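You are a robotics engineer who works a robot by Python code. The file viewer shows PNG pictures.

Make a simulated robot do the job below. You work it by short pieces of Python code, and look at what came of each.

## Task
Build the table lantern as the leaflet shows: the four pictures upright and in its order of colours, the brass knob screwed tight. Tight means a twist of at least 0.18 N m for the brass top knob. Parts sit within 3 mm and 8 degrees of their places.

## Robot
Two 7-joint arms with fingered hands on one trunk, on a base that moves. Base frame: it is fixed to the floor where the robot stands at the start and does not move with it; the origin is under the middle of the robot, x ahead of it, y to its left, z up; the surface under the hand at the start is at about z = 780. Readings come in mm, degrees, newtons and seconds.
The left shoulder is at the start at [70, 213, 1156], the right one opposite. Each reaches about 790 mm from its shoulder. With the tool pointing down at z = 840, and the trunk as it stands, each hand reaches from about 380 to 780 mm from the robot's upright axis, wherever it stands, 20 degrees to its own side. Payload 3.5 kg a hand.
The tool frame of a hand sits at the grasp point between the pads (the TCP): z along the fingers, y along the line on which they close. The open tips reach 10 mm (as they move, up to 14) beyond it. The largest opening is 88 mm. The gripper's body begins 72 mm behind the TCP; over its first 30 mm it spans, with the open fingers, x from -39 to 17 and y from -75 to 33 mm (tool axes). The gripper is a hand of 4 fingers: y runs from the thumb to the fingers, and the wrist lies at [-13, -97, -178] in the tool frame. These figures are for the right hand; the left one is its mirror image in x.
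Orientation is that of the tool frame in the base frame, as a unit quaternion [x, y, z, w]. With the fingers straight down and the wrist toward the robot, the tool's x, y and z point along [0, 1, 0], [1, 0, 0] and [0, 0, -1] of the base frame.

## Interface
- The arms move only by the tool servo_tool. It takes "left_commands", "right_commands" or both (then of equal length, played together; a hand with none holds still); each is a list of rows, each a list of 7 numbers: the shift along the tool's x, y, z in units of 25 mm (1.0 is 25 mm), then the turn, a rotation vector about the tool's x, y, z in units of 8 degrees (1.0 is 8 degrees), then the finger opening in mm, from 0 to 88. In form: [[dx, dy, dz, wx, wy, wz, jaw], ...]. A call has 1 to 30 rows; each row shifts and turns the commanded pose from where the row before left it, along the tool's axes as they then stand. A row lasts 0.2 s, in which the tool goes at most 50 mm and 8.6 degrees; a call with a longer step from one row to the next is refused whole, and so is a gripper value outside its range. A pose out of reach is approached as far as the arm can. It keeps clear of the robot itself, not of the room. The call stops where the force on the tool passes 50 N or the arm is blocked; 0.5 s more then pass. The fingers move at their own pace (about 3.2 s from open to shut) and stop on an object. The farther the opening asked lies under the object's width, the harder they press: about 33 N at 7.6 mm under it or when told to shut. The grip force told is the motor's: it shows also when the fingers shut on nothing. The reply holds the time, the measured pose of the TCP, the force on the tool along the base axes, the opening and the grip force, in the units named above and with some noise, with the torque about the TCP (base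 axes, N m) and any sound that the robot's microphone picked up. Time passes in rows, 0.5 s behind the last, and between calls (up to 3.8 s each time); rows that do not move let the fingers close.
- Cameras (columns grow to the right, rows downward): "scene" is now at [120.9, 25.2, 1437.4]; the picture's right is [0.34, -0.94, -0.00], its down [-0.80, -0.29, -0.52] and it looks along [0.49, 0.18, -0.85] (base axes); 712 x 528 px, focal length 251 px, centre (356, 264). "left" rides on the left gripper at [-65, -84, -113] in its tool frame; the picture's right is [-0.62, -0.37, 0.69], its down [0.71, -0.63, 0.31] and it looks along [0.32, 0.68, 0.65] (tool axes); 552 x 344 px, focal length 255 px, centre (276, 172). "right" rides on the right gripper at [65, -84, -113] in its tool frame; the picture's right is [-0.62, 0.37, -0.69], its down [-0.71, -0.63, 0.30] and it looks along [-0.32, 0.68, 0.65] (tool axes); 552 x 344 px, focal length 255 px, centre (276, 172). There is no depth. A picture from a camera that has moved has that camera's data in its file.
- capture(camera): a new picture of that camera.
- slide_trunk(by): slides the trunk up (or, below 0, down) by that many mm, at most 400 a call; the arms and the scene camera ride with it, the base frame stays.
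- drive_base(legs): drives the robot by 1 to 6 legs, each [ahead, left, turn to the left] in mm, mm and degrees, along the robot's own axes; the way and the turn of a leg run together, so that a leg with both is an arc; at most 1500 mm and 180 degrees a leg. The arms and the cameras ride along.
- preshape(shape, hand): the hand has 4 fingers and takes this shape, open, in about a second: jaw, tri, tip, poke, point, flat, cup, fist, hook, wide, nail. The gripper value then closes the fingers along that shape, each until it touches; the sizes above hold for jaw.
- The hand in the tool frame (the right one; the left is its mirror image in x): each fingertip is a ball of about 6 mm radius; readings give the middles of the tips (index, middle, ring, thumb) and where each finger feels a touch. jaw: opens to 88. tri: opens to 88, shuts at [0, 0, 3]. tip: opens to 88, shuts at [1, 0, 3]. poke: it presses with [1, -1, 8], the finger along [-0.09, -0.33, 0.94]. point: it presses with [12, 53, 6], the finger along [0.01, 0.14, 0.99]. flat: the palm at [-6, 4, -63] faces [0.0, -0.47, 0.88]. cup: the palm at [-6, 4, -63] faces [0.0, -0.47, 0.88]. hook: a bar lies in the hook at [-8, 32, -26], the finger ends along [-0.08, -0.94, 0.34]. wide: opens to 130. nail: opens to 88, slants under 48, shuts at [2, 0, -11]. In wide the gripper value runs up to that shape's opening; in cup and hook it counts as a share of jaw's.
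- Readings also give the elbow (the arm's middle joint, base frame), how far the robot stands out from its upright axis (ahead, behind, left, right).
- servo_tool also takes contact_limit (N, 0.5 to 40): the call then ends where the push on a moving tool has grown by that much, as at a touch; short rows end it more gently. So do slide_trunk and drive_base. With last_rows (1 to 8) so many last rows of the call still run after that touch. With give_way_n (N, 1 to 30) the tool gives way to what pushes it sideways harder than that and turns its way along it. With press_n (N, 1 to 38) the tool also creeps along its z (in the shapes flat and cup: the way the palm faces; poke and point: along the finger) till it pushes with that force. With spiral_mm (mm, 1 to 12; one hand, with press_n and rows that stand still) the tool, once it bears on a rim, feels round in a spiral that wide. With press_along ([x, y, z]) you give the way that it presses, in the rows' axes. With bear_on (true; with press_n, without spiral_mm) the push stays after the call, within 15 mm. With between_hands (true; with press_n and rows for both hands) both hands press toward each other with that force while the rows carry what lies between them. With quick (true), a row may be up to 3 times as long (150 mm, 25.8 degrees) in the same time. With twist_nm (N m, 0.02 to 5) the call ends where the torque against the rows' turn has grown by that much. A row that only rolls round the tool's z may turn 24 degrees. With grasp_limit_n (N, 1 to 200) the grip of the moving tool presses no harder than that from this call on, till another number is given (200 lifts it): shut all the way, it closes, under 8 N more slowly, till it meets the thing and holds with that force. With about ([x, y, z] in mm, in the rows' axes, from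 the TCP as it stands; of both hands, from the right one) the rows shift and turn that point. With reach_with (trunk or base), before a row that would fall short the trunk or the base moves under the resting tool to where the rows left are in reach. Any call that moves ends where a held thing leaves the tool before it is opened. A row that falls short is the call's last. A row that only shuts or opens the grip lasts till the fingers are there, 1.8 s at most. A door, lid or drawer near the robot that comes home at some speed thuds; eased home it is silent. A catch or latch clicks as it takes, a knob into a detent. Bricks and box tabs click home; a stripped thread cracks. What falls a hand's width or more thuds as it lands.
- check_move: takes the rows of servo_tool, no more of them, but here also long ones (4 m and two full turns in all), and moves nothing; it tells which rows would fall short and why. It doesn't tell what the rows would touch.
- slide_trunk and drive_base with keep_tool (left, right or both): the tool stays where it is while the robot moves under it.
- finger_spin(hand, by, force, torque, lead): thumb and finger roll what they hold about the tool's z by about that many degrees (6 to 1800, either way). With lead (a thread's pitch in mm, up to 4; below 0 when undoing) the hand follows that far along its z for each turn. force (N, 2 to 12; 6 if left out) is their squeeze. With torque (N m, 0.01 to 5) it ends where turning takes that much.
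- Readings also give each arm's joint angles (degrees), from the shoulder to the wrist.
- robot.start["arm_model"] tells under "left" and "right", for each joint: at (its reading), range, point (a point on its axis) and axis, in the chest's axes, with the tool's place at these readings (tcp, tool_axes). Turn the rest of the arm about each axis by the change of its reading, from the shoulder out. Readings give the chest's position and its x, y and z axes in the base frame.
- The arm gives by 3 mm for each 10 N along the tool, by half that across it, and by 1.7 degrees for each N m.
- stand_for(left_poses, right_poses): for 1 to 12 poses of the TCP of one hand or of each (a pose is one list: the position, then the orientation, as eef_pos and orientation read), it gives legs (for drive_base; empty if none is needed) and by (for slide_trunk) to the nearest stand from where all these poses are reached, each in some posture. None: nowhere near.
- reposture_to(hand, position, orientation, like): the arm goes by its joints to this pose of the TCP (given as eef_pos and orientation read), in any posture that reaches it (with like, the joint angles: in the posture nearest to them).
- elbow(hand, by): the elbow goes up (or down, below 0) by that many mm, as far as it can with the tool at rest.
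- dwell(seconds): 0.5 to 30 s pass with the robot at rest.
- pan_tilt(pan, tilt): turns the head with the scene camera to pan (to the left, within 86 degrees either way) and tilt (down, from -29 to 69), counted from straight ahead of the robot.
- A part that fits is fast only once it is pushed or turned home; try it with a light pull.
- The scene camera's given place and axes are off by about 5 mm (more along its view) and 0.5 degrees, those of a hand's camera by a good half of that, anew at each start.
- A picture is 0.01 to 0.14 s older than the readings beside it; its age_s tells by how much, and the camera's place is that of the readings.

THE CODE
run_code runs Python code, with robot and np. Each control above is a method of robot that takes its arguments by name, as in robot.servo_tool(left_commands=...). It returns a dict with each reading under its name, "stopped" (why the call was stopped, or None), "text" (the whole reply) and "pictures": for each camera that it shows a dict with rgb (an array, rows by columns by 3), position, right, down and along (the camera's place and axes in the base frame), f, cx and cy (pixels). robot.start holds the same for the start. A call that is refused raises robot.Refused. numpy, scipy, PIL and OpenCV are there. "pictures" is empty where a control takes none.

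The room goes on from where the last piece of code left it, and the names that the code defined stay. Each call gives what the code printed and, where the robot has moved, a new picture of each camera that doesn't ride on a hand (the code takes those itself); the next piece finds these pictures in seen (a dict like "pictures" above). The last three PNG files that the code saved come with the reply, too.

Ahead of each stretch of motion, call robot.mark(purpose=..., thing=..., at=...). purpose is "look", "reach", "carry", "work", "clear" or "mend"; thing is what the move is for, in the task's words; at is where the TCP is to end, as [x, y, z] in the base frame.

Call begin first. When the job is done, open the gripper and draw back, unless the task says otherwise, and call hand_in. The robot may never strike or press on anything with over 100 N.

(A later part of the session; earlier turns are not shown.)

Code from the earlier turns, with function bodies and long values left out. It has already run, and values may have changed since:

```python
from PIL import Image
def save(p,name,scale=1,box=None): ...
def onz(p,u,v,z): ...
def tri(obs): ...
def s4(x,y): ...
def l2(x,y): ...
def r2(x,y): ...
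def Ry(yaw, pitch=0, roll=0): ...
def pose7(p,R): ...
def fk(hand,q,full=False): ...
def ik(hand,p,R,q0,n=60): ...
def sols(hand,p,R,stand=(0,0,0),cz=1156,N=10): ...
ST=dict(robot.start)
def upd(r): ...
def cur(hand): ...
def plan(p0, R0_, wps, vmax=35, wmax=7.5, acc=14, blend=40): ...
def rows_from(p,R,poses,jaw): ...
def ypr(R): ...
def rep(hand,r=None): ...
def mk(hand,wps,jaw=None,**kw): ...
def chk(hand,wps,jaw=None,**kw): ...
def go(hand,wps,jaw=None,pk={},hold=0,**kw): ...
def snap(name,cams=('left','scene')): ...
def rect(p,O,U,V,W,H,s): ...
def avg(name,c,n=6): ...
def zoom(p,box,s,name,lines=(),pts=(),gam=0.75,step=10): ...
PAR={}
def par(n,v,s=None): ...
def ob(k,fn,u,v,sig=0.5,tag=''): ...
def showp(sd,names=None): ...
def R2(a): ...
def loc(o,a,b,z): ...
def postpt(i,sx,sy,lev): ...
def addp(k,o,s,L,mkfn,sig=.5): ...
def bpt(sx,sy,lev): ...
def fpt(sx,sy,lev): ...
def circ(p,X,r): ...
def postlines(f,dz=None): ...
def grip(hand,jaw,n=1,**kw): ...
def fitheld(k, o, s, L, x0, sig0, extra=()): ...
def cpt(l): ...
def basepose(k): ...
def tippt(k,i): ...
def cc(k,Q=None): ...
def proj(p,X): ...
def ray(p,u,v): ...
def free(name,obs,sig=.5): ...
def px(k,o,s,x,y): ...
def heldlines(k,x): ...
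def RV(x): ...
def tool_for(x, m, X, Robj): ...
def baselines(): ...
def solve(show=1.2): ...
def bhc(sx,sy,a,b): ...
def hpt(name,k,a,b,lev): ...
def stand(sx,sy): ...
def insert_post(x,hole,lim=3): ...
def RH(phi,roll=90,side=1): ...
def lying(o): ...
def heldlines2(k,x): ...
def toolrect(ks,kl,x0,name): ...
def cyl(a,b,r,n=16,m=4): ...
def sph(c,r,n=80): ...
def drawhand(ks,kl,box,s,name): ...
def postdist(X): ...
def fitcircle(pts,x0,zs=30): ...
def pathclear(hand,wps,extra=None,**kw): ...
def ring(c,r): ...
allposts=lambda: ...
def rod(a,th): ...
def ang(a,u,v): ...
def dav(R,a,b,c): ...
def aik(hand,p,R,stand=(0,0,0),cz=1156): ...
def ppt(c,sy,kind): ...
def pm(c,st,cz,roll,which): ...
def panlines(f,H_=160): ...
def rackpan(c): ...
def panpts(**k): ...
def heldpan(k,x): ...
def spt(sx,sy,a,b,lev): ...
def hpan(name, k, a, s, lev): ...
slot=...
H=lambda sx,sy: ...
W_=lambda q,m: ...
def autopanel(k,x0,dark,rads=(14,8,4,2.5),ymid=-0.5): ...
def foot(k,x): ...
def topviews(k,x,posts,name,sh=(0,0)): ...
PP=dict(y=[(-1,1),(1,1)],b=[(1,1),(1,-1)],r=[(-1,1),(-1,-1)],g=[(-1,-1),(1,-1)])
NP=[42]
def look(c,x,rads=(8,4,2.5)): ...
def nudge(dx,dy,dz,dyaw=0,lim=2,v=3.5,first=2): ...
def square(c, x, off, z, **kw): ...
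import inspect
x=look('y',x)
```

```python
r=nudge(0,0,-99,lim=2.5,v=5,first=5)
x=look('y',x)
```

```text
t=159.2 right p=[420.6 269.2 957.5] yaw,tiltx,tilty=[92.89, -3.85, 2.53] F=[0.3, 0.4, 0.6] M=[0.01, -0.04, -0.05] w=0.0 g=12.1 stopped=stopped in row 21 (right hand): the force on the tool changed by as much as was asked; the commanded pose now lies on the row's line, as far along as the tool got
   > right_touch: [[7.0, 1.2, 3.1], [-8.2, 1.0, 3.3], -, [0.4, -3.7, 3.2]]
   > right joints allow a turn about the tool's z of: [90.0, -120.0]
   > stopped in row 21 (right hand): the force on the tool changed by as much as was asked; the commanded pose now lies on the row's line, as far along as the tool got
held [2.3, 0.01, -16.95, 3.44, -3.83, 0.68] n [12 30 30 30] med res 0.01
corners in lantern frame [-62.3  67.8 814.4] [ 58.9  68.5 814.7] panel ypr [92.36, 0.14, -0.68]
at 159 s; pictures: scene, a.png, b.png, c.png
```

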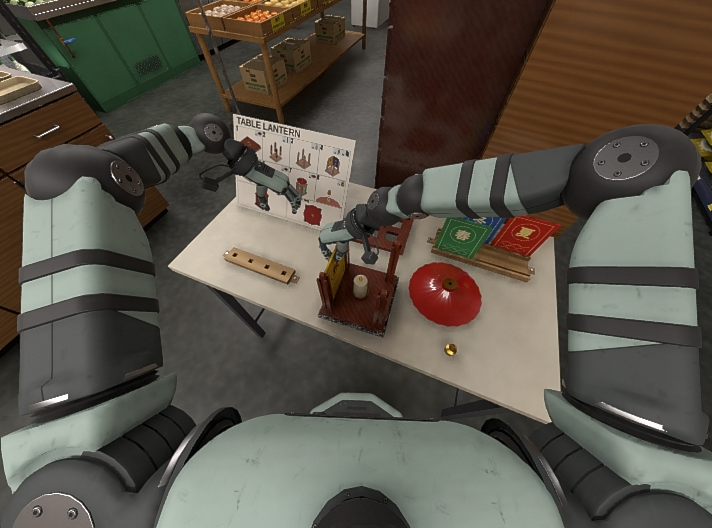

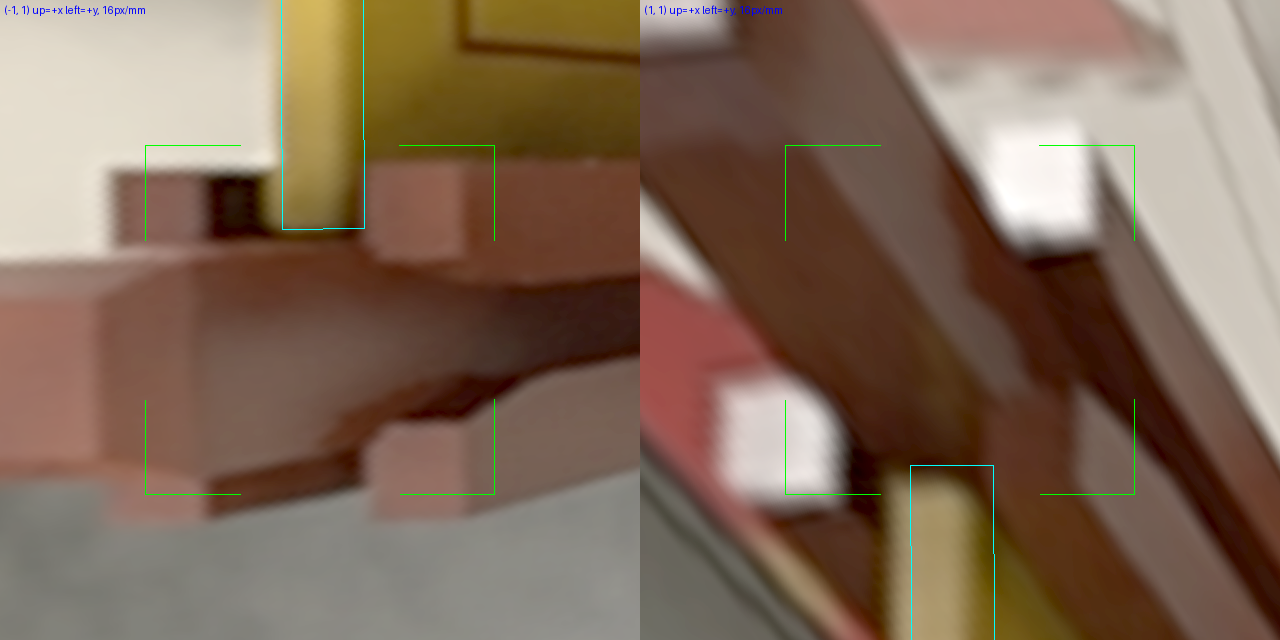

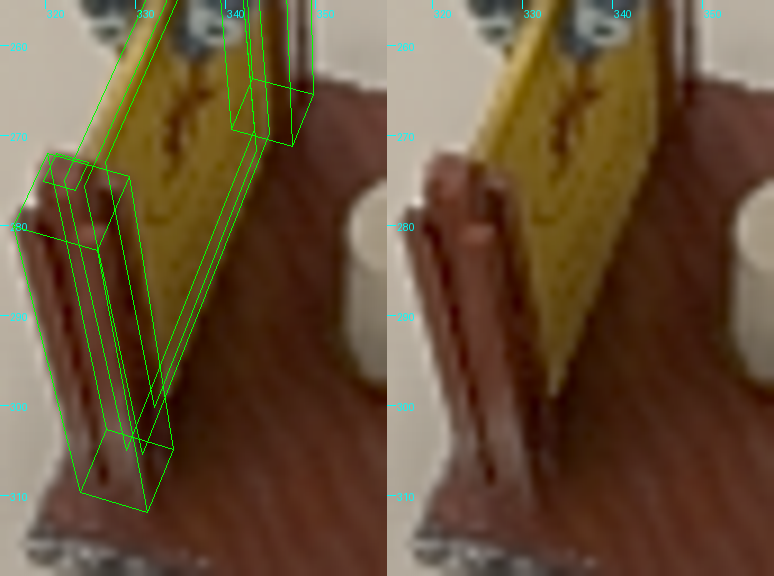

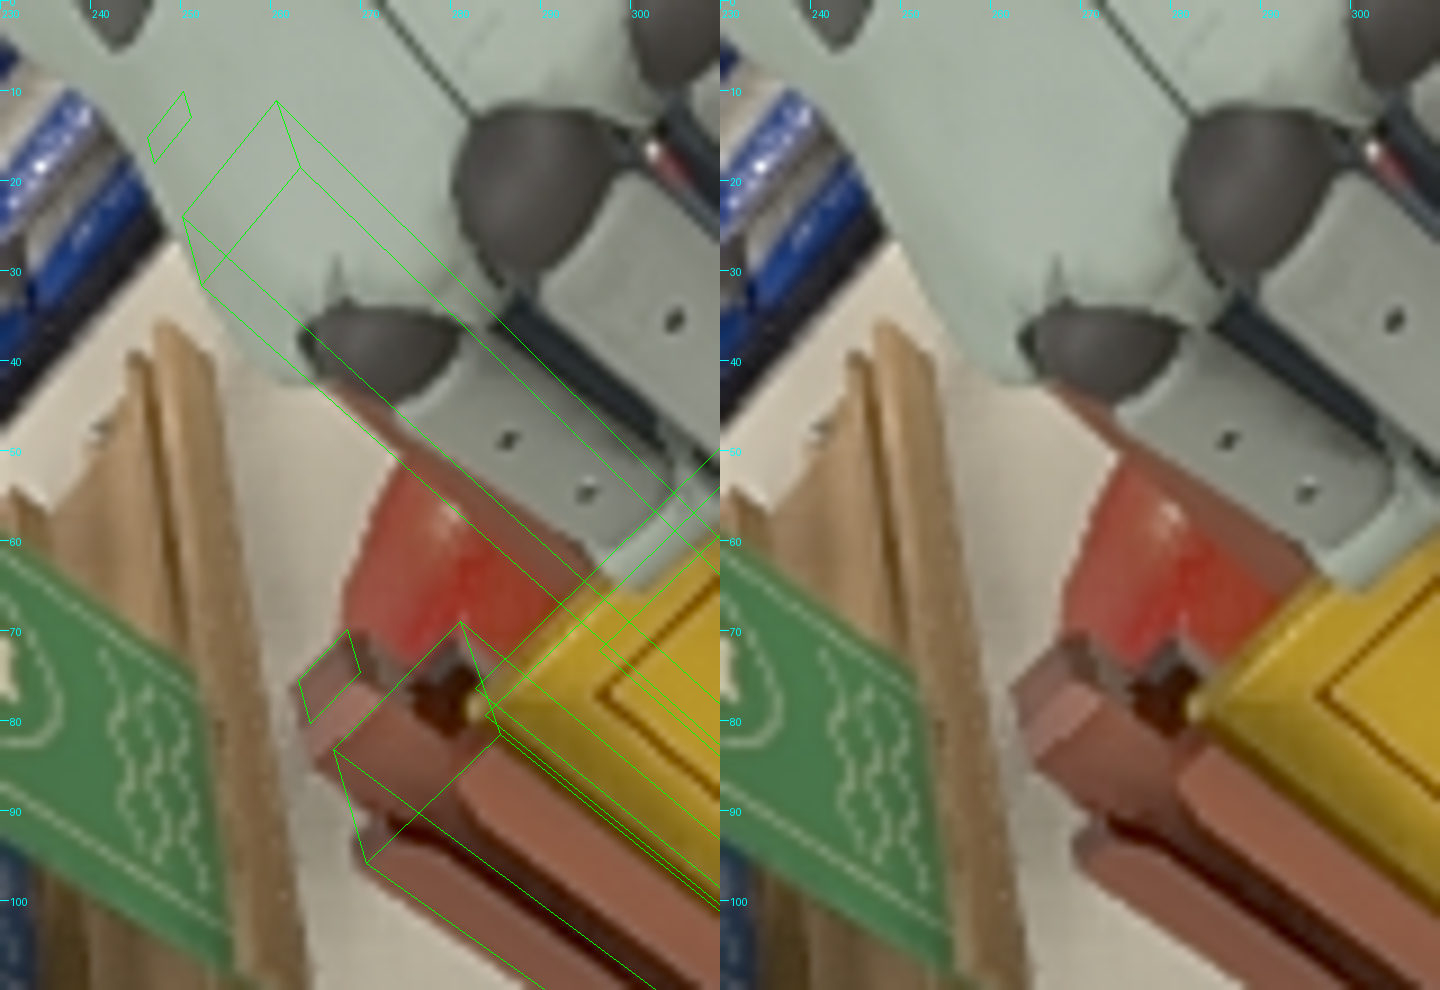

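```python
t,R=cur('right')
Pb=np.r_[PAR['pan_b'],930];Rb=Ry(PAR['pan'][0])
W=[(t+[0,0,75],None),(Pb+[0,0,95],Rb),(Pb+[0,0,45],Rb)]
chk('right',W,36,vmax=40,acc=10,wmax=8,blend=30);pathclear('right',W,vmax=40,acc=10,wmax=8,blend=30)
```

```text
19 every row is in reach
right fingertips at the last pose, as now bent (base frame): [[752.0, -70.0, 970.0], [752.0, -85.0, 971.0], [742.0, -98.0, 1029.0], [739.0, -77.0, 972.0]]
post clearance [ 34.   40.6  58.3  61.9  44.3  47.   40.3  44.3  65.8  94.4 124.  154.8 175.4 194.4 216.  230.4 222.8 214.  210.7] zmin [ 962.4  979.  1005.2 1027.5 1030.2 1029.8 1029.5 1029.1 1028.7 1028.3 1027.7 1027.1 1026.5 1025.9 1025.4 1018.7  998.4  981.8  975. ]
at 159 s; pictures: scene
```

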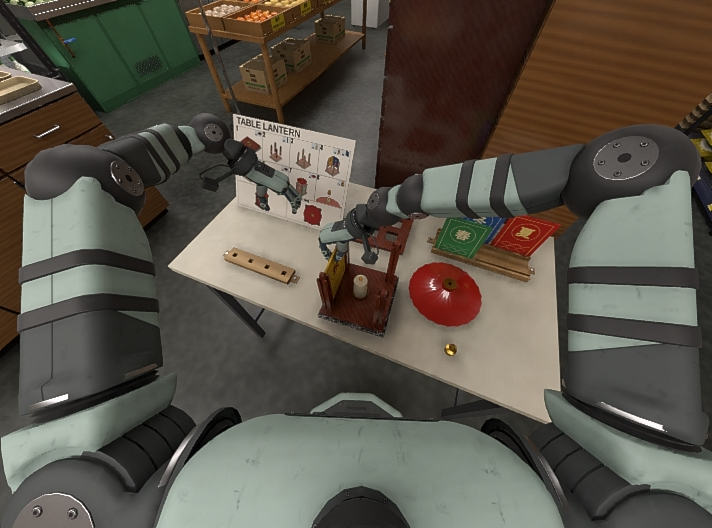

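```python
robot.mark(purpose='clear',thing='yellow picture panel',at=(t+[0,0,75]).tolist())
grip('right',32,1)
robot.mark(purpose='reach',thing='blue picture panel',at=Pb.tolist())
r=go('right',W,32,pk=dict(vmax=40,acc=10,wmax=8,blend=30))
n=str(NP[0]);NP[0]+=1
for cam in ('right','left','scene'): avg(n,cam,3)
t,R=cur('right')
zoom(cc(n+'_r'),(0,0,552,344),2,'a.png',rackpan('b')+rackpan('r')+rackpan('g')+[[t,Pb]],step=50)
zoom(cc(n+'_s'),(300,210,420,345),7,'b.png',allposts(),gam=.7)
print(n)
```

```text
t=160.8 right p=[420.2 268.5 957.1] yaw,tiltx,tilty=[93.0, -3.86, 2.76] F=[0.7, 0.4, 0.5] M=[-0.01, -0.03, -0.02] w=30.3 g=0.1 stopped=None
   > left_mean force: [0.01, -0.05, 0.11]
   > right_mean force: [0.15, -0.11, -0.07]
   > right joints allow a turn about the tool's z of: [90.0, -120.0]
   tips [[6.5, 22.2, 4.3], [-7.4, 22.1, 3.6], [-21.2, -5.4, -47.1], [0.1, -22.9, 2.8]]
t=165.5 right p=[747.7 -78.8 975.7] yaw,tiltx,tilty=[-2.43, 0.16, -0.0] F=[-0.5, 0.0, 0.1] M=[-0.01, 0.02, 0.02] w=30.4 g=0.0 stopped=None
   > right joints allow a turn about the tool's z of: [40.0, -60.0]
50
at 166 s; pictures: scene, a.png, b.png
```

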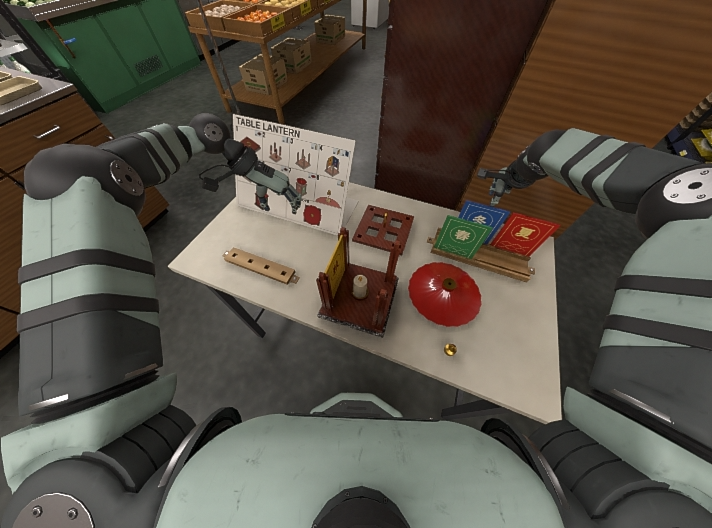

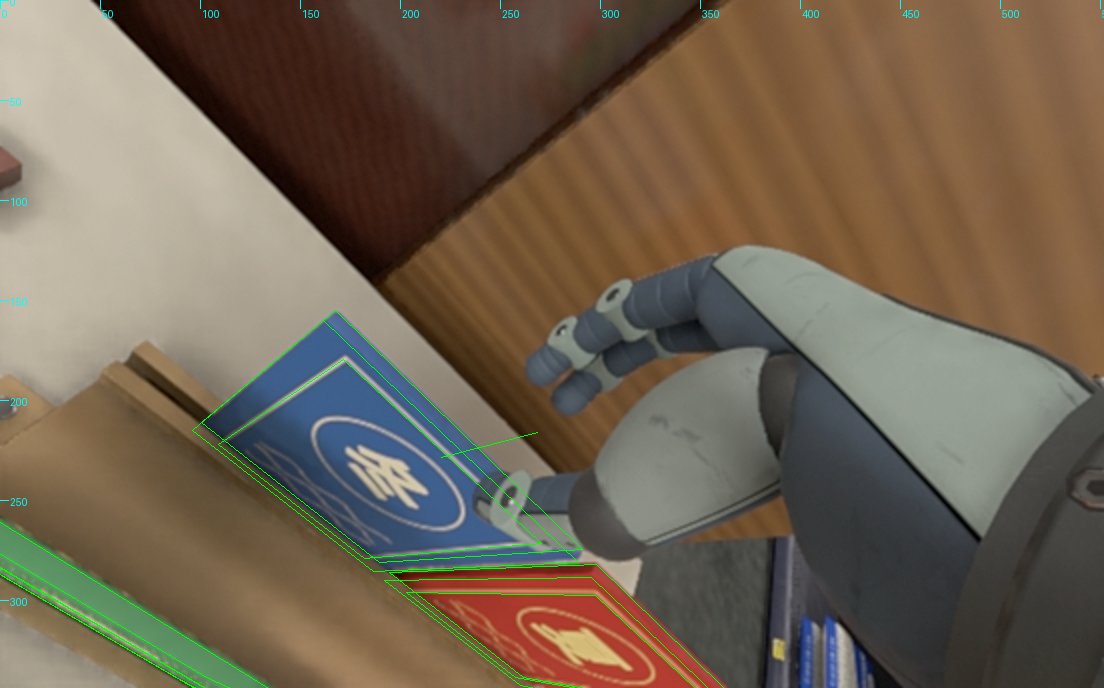

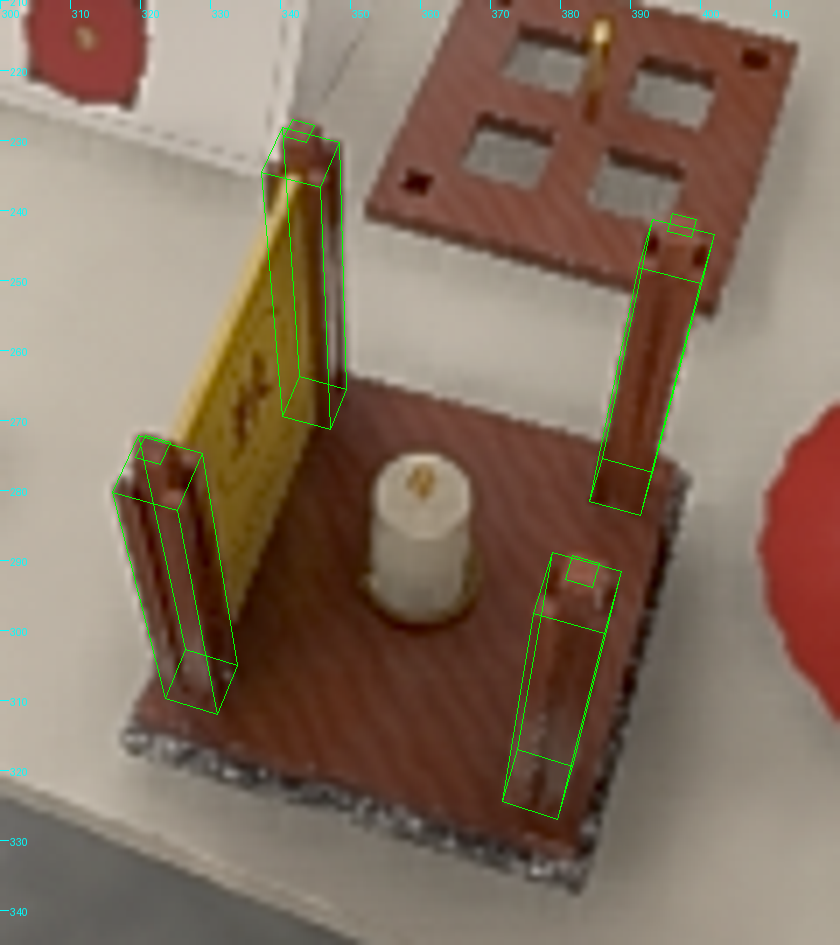

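```python
r=go('right',[(Pb+[0.3,0,0],Rb)],pk=dict(vmax=16,acc=8),contact_limit=None) if False else go('right',[(Pb+[0.3,0,0],Rb)],pk=dict(vmax=16,acc=8))
grip('right',0,4,grasp_limit_n=12)
n=str(NP[0]);NP[0]+=1
avg(n,'right',3)
x=autopanel(n+'_r',[0,-0.3,-16.5,0,0,0],False)
zoom(cc(n+'_r'),(0,0,552,344),2,'a.png',heldpan(n+'_r',x),step=50)
```

```text
t=166.8 right p=[745.3 -73.9 930.8] yaw,tiltx,tilty=[-2.43, 0.16, -0.0] F=[-0.4, -0.1, 0.0] M=[0.01, 0.03, 0.0] w=30.4 g=0.1 stopped=None
   > right joints allow a turn about the tool's z of: [40.0, -70.0]
t=169.1 right p=[745.5 -74.2 931.1] yaw,tiltx,tilty=[-2.43, 0.16, -0.0] F=[-0.1, -0.3, -0.6] M=[-0.01, -0.03, -0.05] w=0.0 g=11.5 stopped=None
   > left_mean force: [-0.07, 0.07, 0.02]
   > right_mean force: [-0.06, -0.25, 0.0]
   > right_touch: [[8.2, -0.2, 3.2], [-9.0, -0.1, 3.1], -, [0.2, -5.3, 2.5]]
   > right joints allow a turn about the tool's z of: [40.0, -70.0]
   tips [[8.3, 2.6, 4.1], [-8.5, 3.4, 2.7], [-20.8, -6.1, -51.8], [-0.9, -8.4, 2.4]]
held [-1.2, -5.44, -17.15, -5.94, -1.55, -0.06] n [13 21 28 30] med res 0.18
at 169 s; pictures: scene, a.png
```

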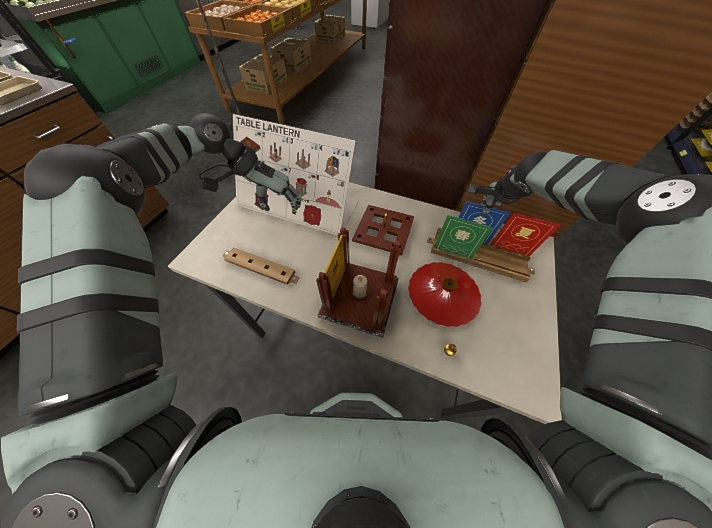

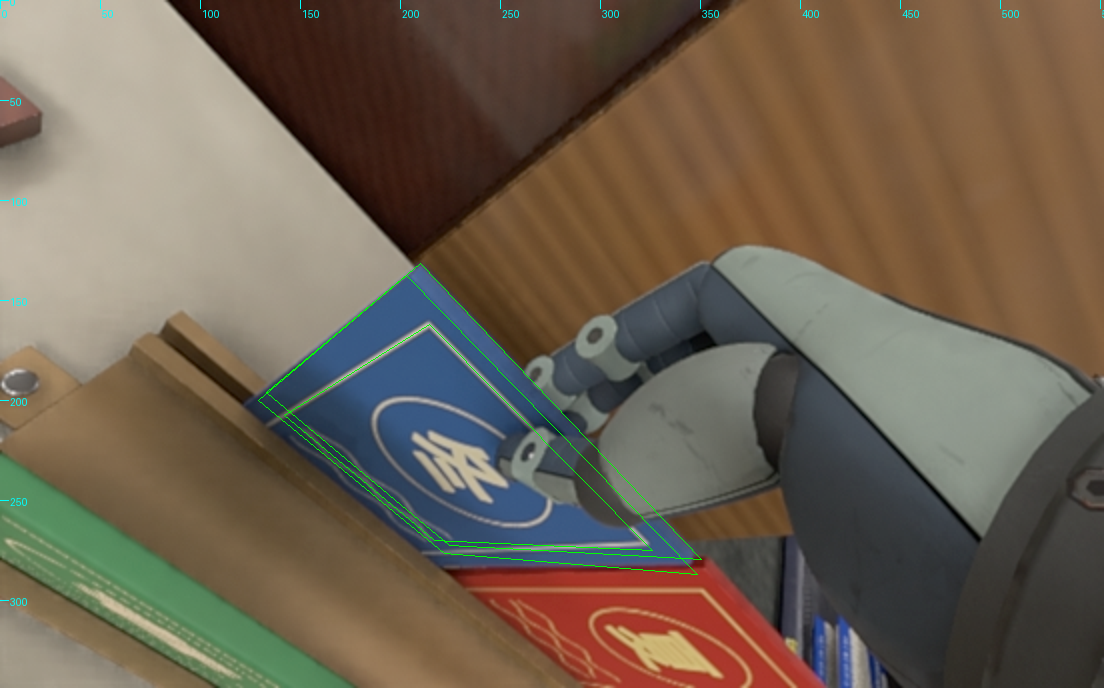

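```python
robot.mark(purpose='carry',thing='blue picture panel',at=[492,201,957])
t,R=cur('right')
W=[(t+[0,0,205],None),(np.r_[slot['b'][0]+[30,-30],1158],Ry(2.0)),(np.r_[slot['b'][0],1146],Ry(2.0))]
chk('right',W,0,vmax=32,acc=6,wmax=6,blend=35)
r=go('right',W,pk=dict(vmax=32,acc=6,wmax=6,blend=35))
print(ST['right_fingertips'])
n=str(NP[0]);NP[0]+=1
avg(n,'right',3)
x=autopanel(n+'_r',[-1.2,-2.5,-16.5,0,0,0],False,rads=(6,4,2.5),ymid=-2)
zoom(cc(n+'_r'),(60,100,380,344),4,'a.png',heldpan(n+'_r',x)+allposts(),step=50)
```

```text
24 every row is in reach
right fingertips at the last pose, as now bent (base frame): [[493.0, 208.0, 1142.0], [495.0, 192.0, 1143.0], [485.0, 179.0, 1198.0], [481.0, 200.0, 1144.0]]
t=175.0 right p=[ 492.2  199.  1145.1] yaw,tiltx,tilty=[2.03, -0.57, 0.07] F=[-0.8, 0.8, -0.4] M=[0.02, 0.0, 0.03] w=0.0 g=11.7 stopped=None
   > right_touch: [[8.2, -1.9, 3.0], [-8.7, 0.9, 2.7], -, [0.2, -6.3, 1.7]]
   > right joints allow a turn about the tool's z of: [20.0, -170.0]
[[8.0, 0.1, 2.6], [-8.5, 3.4, 2.7], [-21.6, -3.0, -55.1], [0.1, -10.1, 2.0]]
held [-7.52, 2.25, -0.5, -0.65, 0.99, 0.79] n [11 27 26 30] med res 0.31
at 175 s; pictures: scene, a.png
```

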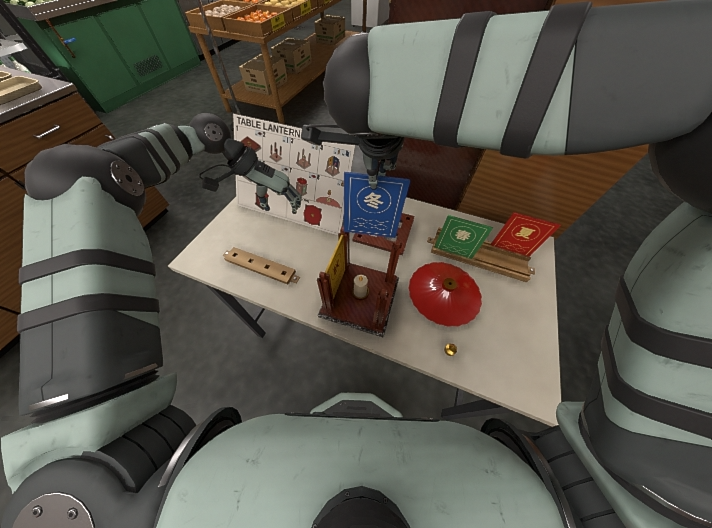

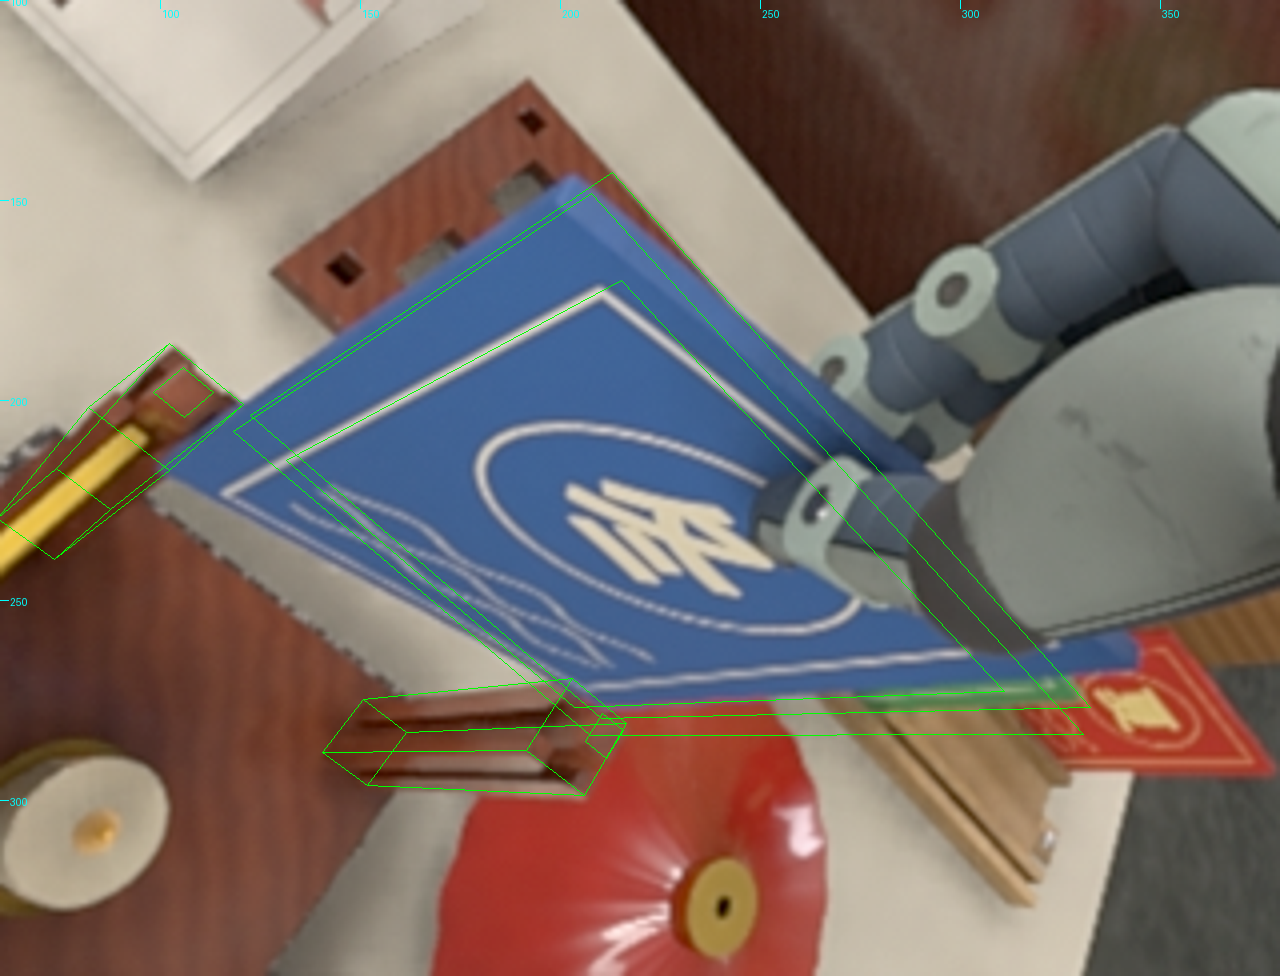

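```python
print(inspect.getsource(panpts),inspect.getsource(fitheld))
x=fitheld(n+'_r',(60,100),4,panpts(TL=(602,291),BL=(222,493),BR=(570,690),TR=(1085,641)),[-1.2,-4,-16.5,0,0,-8],[8,2,8,15,15,15])
print(x)
x=autopanel(n+'_r',x,False,rads=(3,2.5),ymid=-3.5)
zoom(cc(n+'_r'),(60,100,380,344),4,'a.png',heldpan(n+'_r',x)+allposts(),step=50)
```

```text
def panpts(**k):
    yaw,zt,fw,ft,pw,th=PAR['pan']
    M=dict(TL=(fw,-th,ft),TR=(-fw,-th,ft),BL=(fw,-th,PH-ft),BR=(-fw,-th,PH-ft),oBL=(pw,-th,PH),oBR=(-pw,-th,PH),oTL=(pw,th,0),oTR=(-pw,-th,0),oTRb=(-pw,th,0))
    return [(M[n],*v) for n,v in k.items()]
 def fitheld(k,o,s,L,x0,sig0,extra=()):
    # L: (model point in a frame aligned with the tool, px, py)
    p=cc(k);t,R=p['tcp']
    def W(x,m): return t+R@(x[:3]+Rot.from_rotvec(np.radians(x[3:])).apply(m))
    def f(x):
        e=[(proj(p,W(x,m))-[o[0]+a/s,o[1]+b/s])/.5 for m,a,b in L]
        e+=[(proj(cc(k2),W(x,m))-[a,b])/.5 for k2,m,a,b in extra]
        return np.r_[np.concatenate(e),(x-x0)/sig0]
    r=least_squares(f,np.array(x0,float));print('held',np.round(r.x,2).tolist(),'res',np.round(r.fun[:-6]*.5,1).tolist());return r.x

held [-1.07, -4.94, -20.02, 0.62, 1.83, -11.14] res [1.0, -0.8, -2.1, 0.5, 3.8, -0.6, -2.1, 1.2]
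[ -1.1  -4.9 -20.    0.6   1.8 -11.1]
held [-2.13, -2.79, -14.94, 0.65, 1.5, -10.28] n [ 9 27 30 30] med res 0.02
at 175 s; pictures: a.png
```

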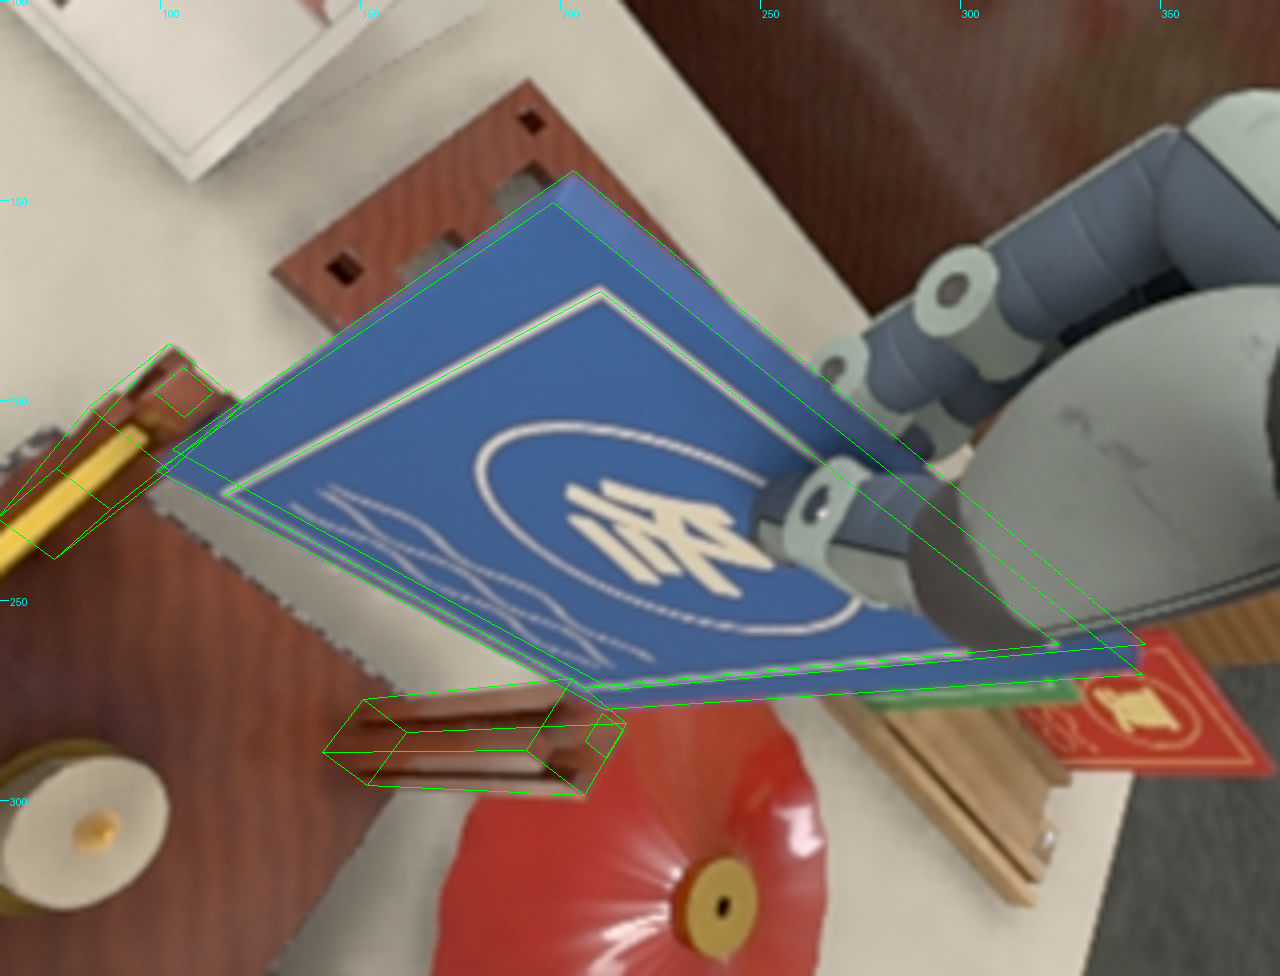

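```python
YM=[-3.5]
def look(c,x,rads=(5,3,2.5),lb=(235,0,315,100)):
    n=str(NP[0]);NP[0]+=1
    for cam in ('right','left','scene'): avg(n,cam,3)
    x=autopanel(n+'_r',x,c=='y',rads,ymid=YM[0]);topviews(n+'_r',x,PP[c],'a.png')
    F=foot(n+'_r',x);L=allposts()+heldpan(n+'_r',x)
    uv=proj(cc(n+'_s'),F);b=np.r_[uv.min(0)-14,uv.max(0)+14].astype(int).tolist()
    ims=[np.array(zoom(cc(n+'_s'),tuple(b),9,None,l,gam=.7)) for l in (L,[])]
    Image.fromarray((np.hstack if c in 'yg' else np.vstack)(ims)).save('b.png')
    A=np.array(zoom(cc(n+'_l'),lb,7,None,[],gam=.7));B=np.array(zoom(cc(n+'_r'),(70,110,370,344),3,None,heldpan(n+'_r',x),step=50))
    h=min(len(A),len(B));Image.fromarray(np.hstack([A[:h],B[:h]])).save('c.png')
    print('tips',ST['right_fingertips'])
    return x
x=look('b',x)
```

```text
held [-2.14, -2.75, -14.85, 0.66, 1.5, -10.26] n [ 9 27 30 30] med res 0.02
corners in lantern frame [  51.2   60.  1001.9] [ 72.8 -59.3 998.3] panel ypr [12.31, -1.36, 1.5]
tips [[8.0, 0.1, 2.6], [-8.5, 3.4, 2.7], [-21.6, -3.0, -55.1], [0.1, -10.1, 2.0]]
at 175 s; pictures: a.png, b.png, c.png
```

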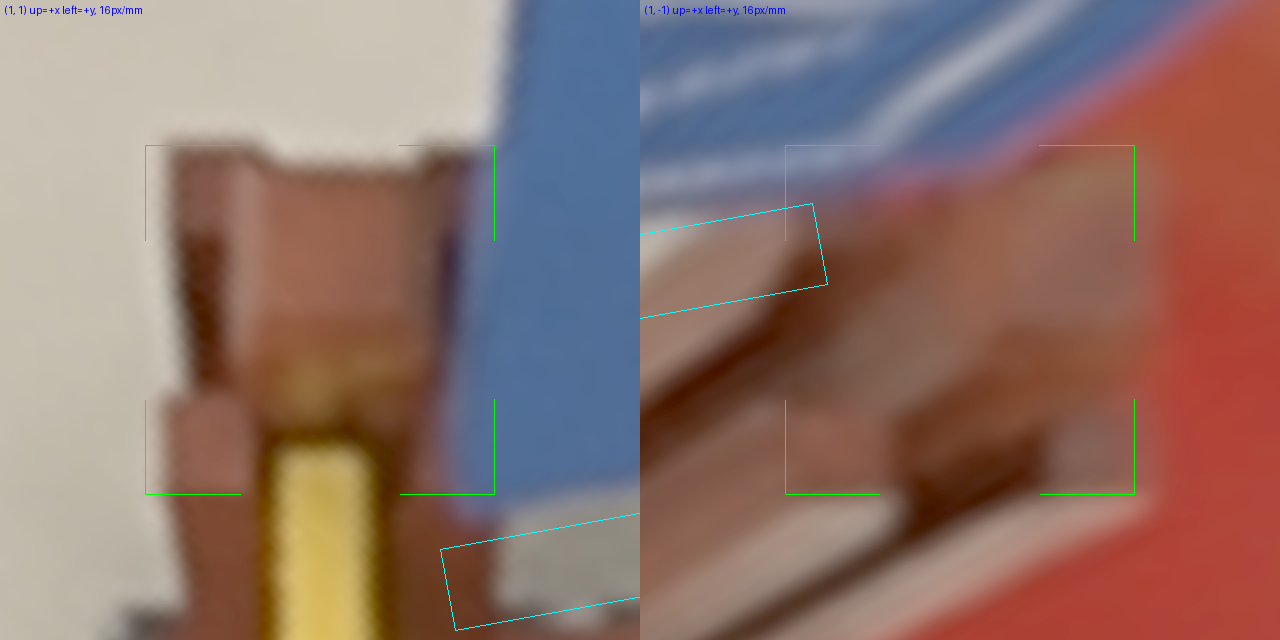

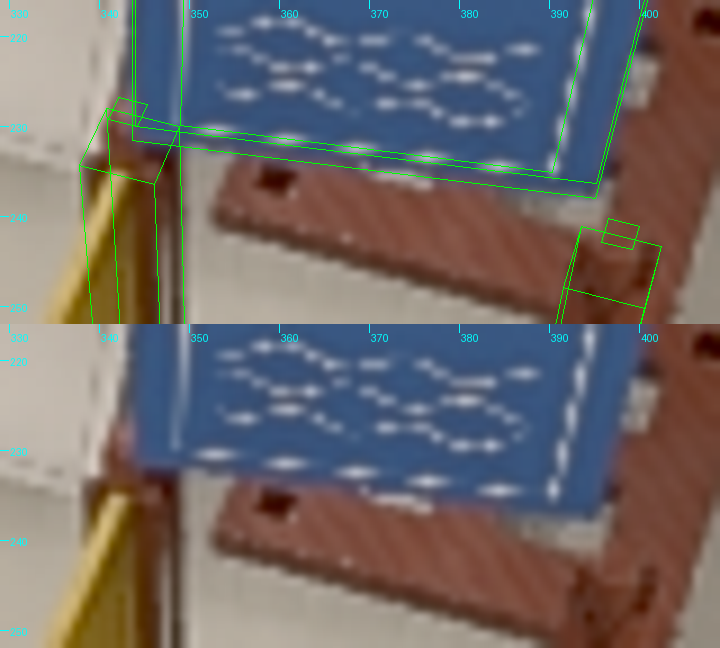

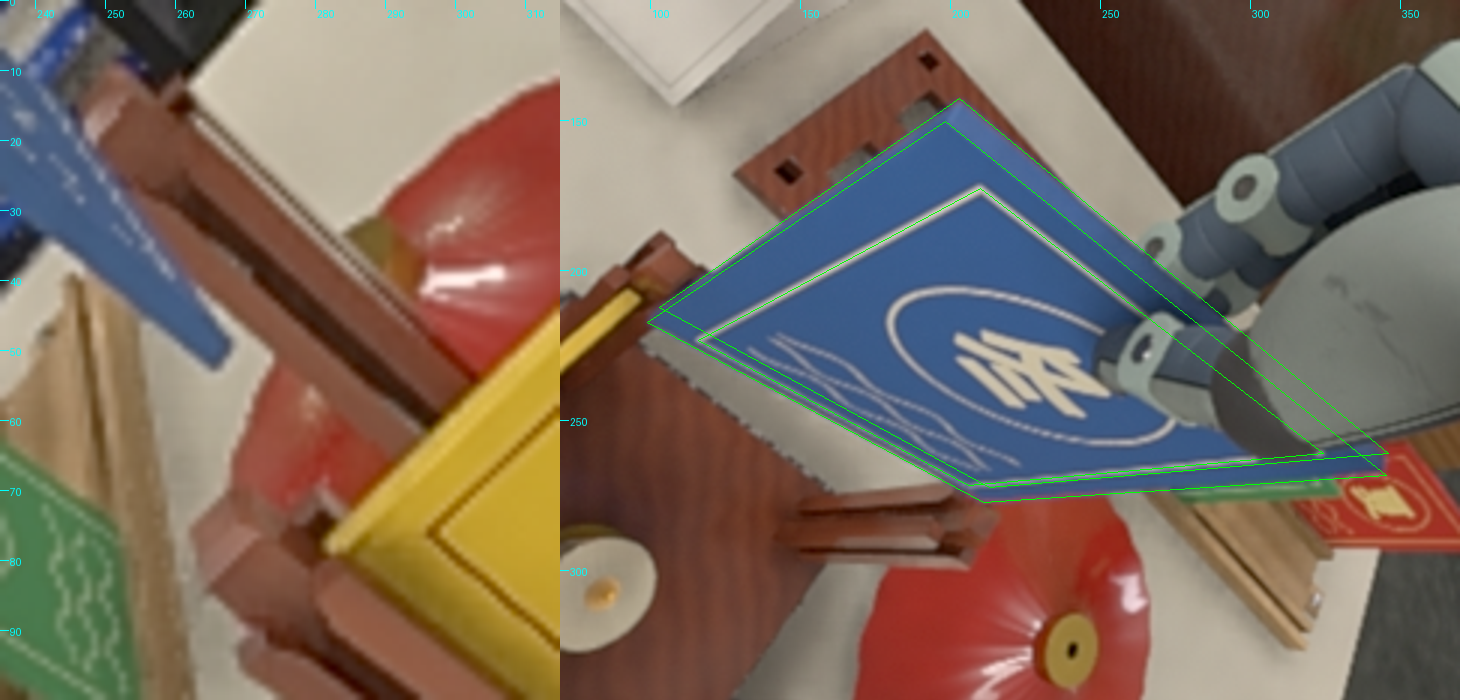

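```python
def square(c,x,off,z,pk=dict(vmax=3.5,acc=3,wmax=1.5),**kw):
    T,RT=tool_for(x,[0,0,160],np.r_[slot[c][0]+R2(PAR['base'][2])@off,z],Ry(slot[c][1]))
    t,R=cc(str(NP[0]-1)+'_r')['tcp'];t0,R0_=cur('right');RT=R0_@R.T@RT;T=T+t0-t
    return go('right',[(T,RT)],pk=pk,**kw)
r=square('b',x,[0,-0.8],993,pk=dict(vmax=4,acc=3,wmax=3))
x=look('b',x)
```

```text
t=176.4 right p=[ 494.9  202.7 1138.6] yaw,tiltx,tilty=[-8.01, 0.87, -1.52] F=[0.2, 0.6, -0.8] M=[0.0, 0.01, -0.02] w=0.0 g=11.9 stopped=None
   > right_touch: [[7.7, -1.8, 2.9], [-9.6, 1.1, 2.5], -, [-0.2, -5.9, 2.1]]
   > right joints allow a turn about the tool's z of: [10.0, -180.0]
held [-2.23, -2.61, -14.63, 0.81, 1.64, -10.37] n [ 9 27 30 30] med res 0.01
corners in lantern frame [ 67.9  61.5 993.4] [ 68.6 -59.8 993.1] panel ypr [2.31, 0.12, 0.13]
tips [[8.0, 0.1, 2.6], [-8.5, 3.4, 2.7], [-21.6, -3.0, -55.1], [0.1, -10.1, 2.0]]
at 176 s; pictures: scene, a.png, b.png, c.png
```

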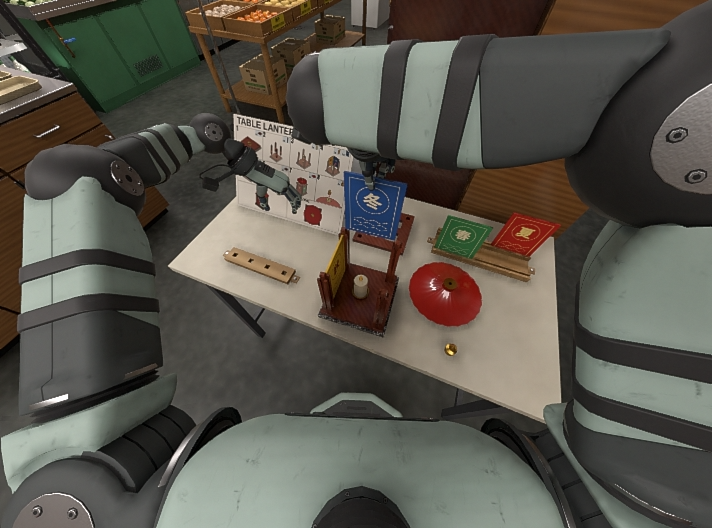

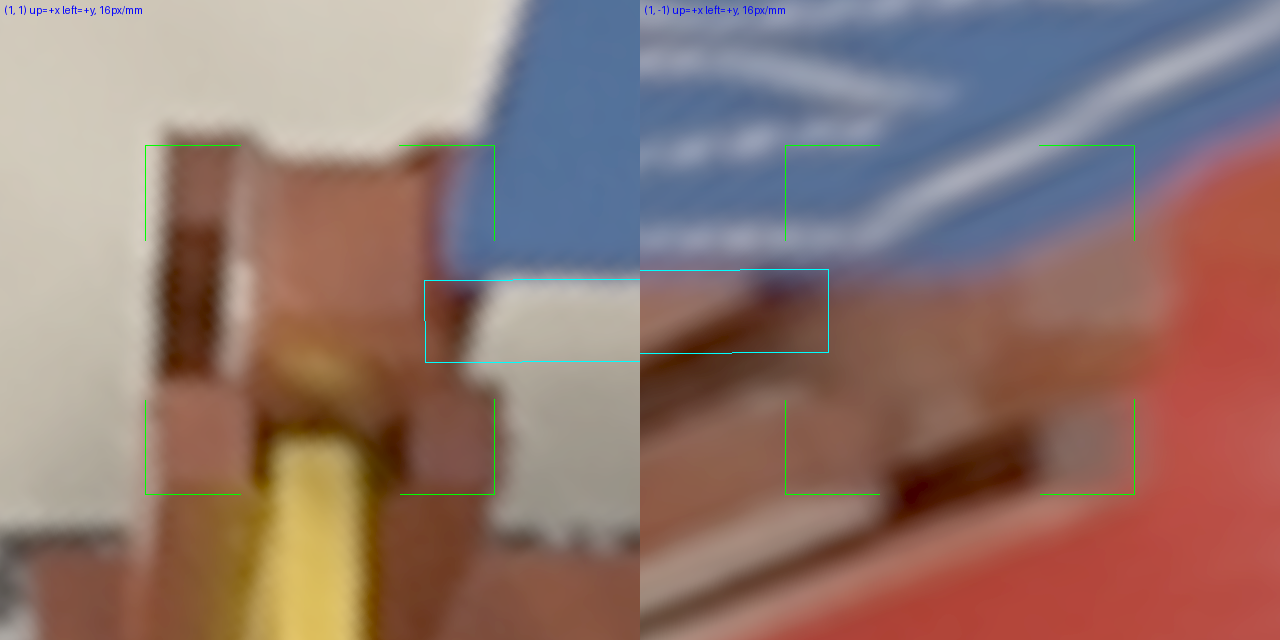

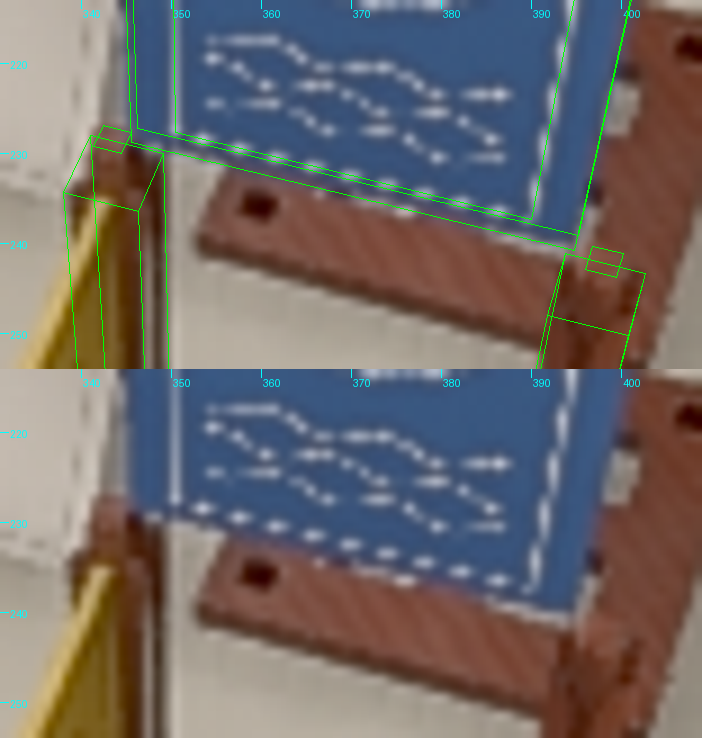

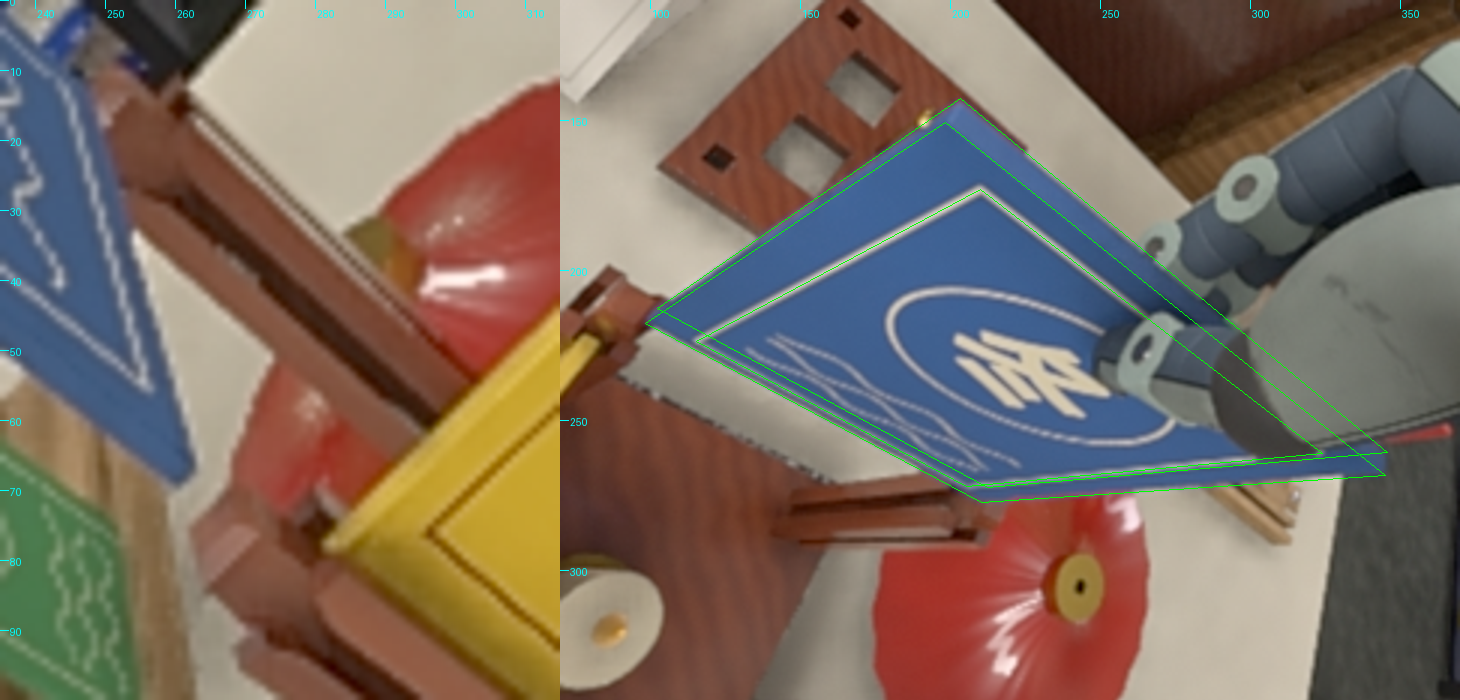

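```python
r=nudge(0,-1.3,-14.5,dyaw=-0.7,first=1)
x=look('b',x)
```

```text
t=177.9 right p=[ 492.6  201.2 1125.2] yaw,tiltx,tilty=[-8.74, 1.09, -1.63] F=[-0.4, -0.2, -0.7] M=[-0.04, 0.01, 0.02] w=0.0 g=12.2 stopped=None
   > right_touch: [[7.5, -0.6, 3.9], [-7.9, 0.6, 3.3], -, [0.9, -4.9, 2.6]]
   > right joints allow a turn about the tool's z of: [10.0, -180.0]
held [0.38, 1.25, -16.42, 2.4, -0.67, -9.78] n [ 7 11 28 30] med res 0.24
corners in lantern frame [ 66.8  55.9 979.5] [ 64.7 -65.3 984. ] panel ypr [0.94, -1.36, -2.08]
tips [[6.7, 2.8, 3.8], [-8.5, 3.4, 2.7], [-21.6, -3.0, -55.1], [0.8, -8.3, 2.0]]
at 178 s; pictures: scene, a.png, b.png, c.png
```

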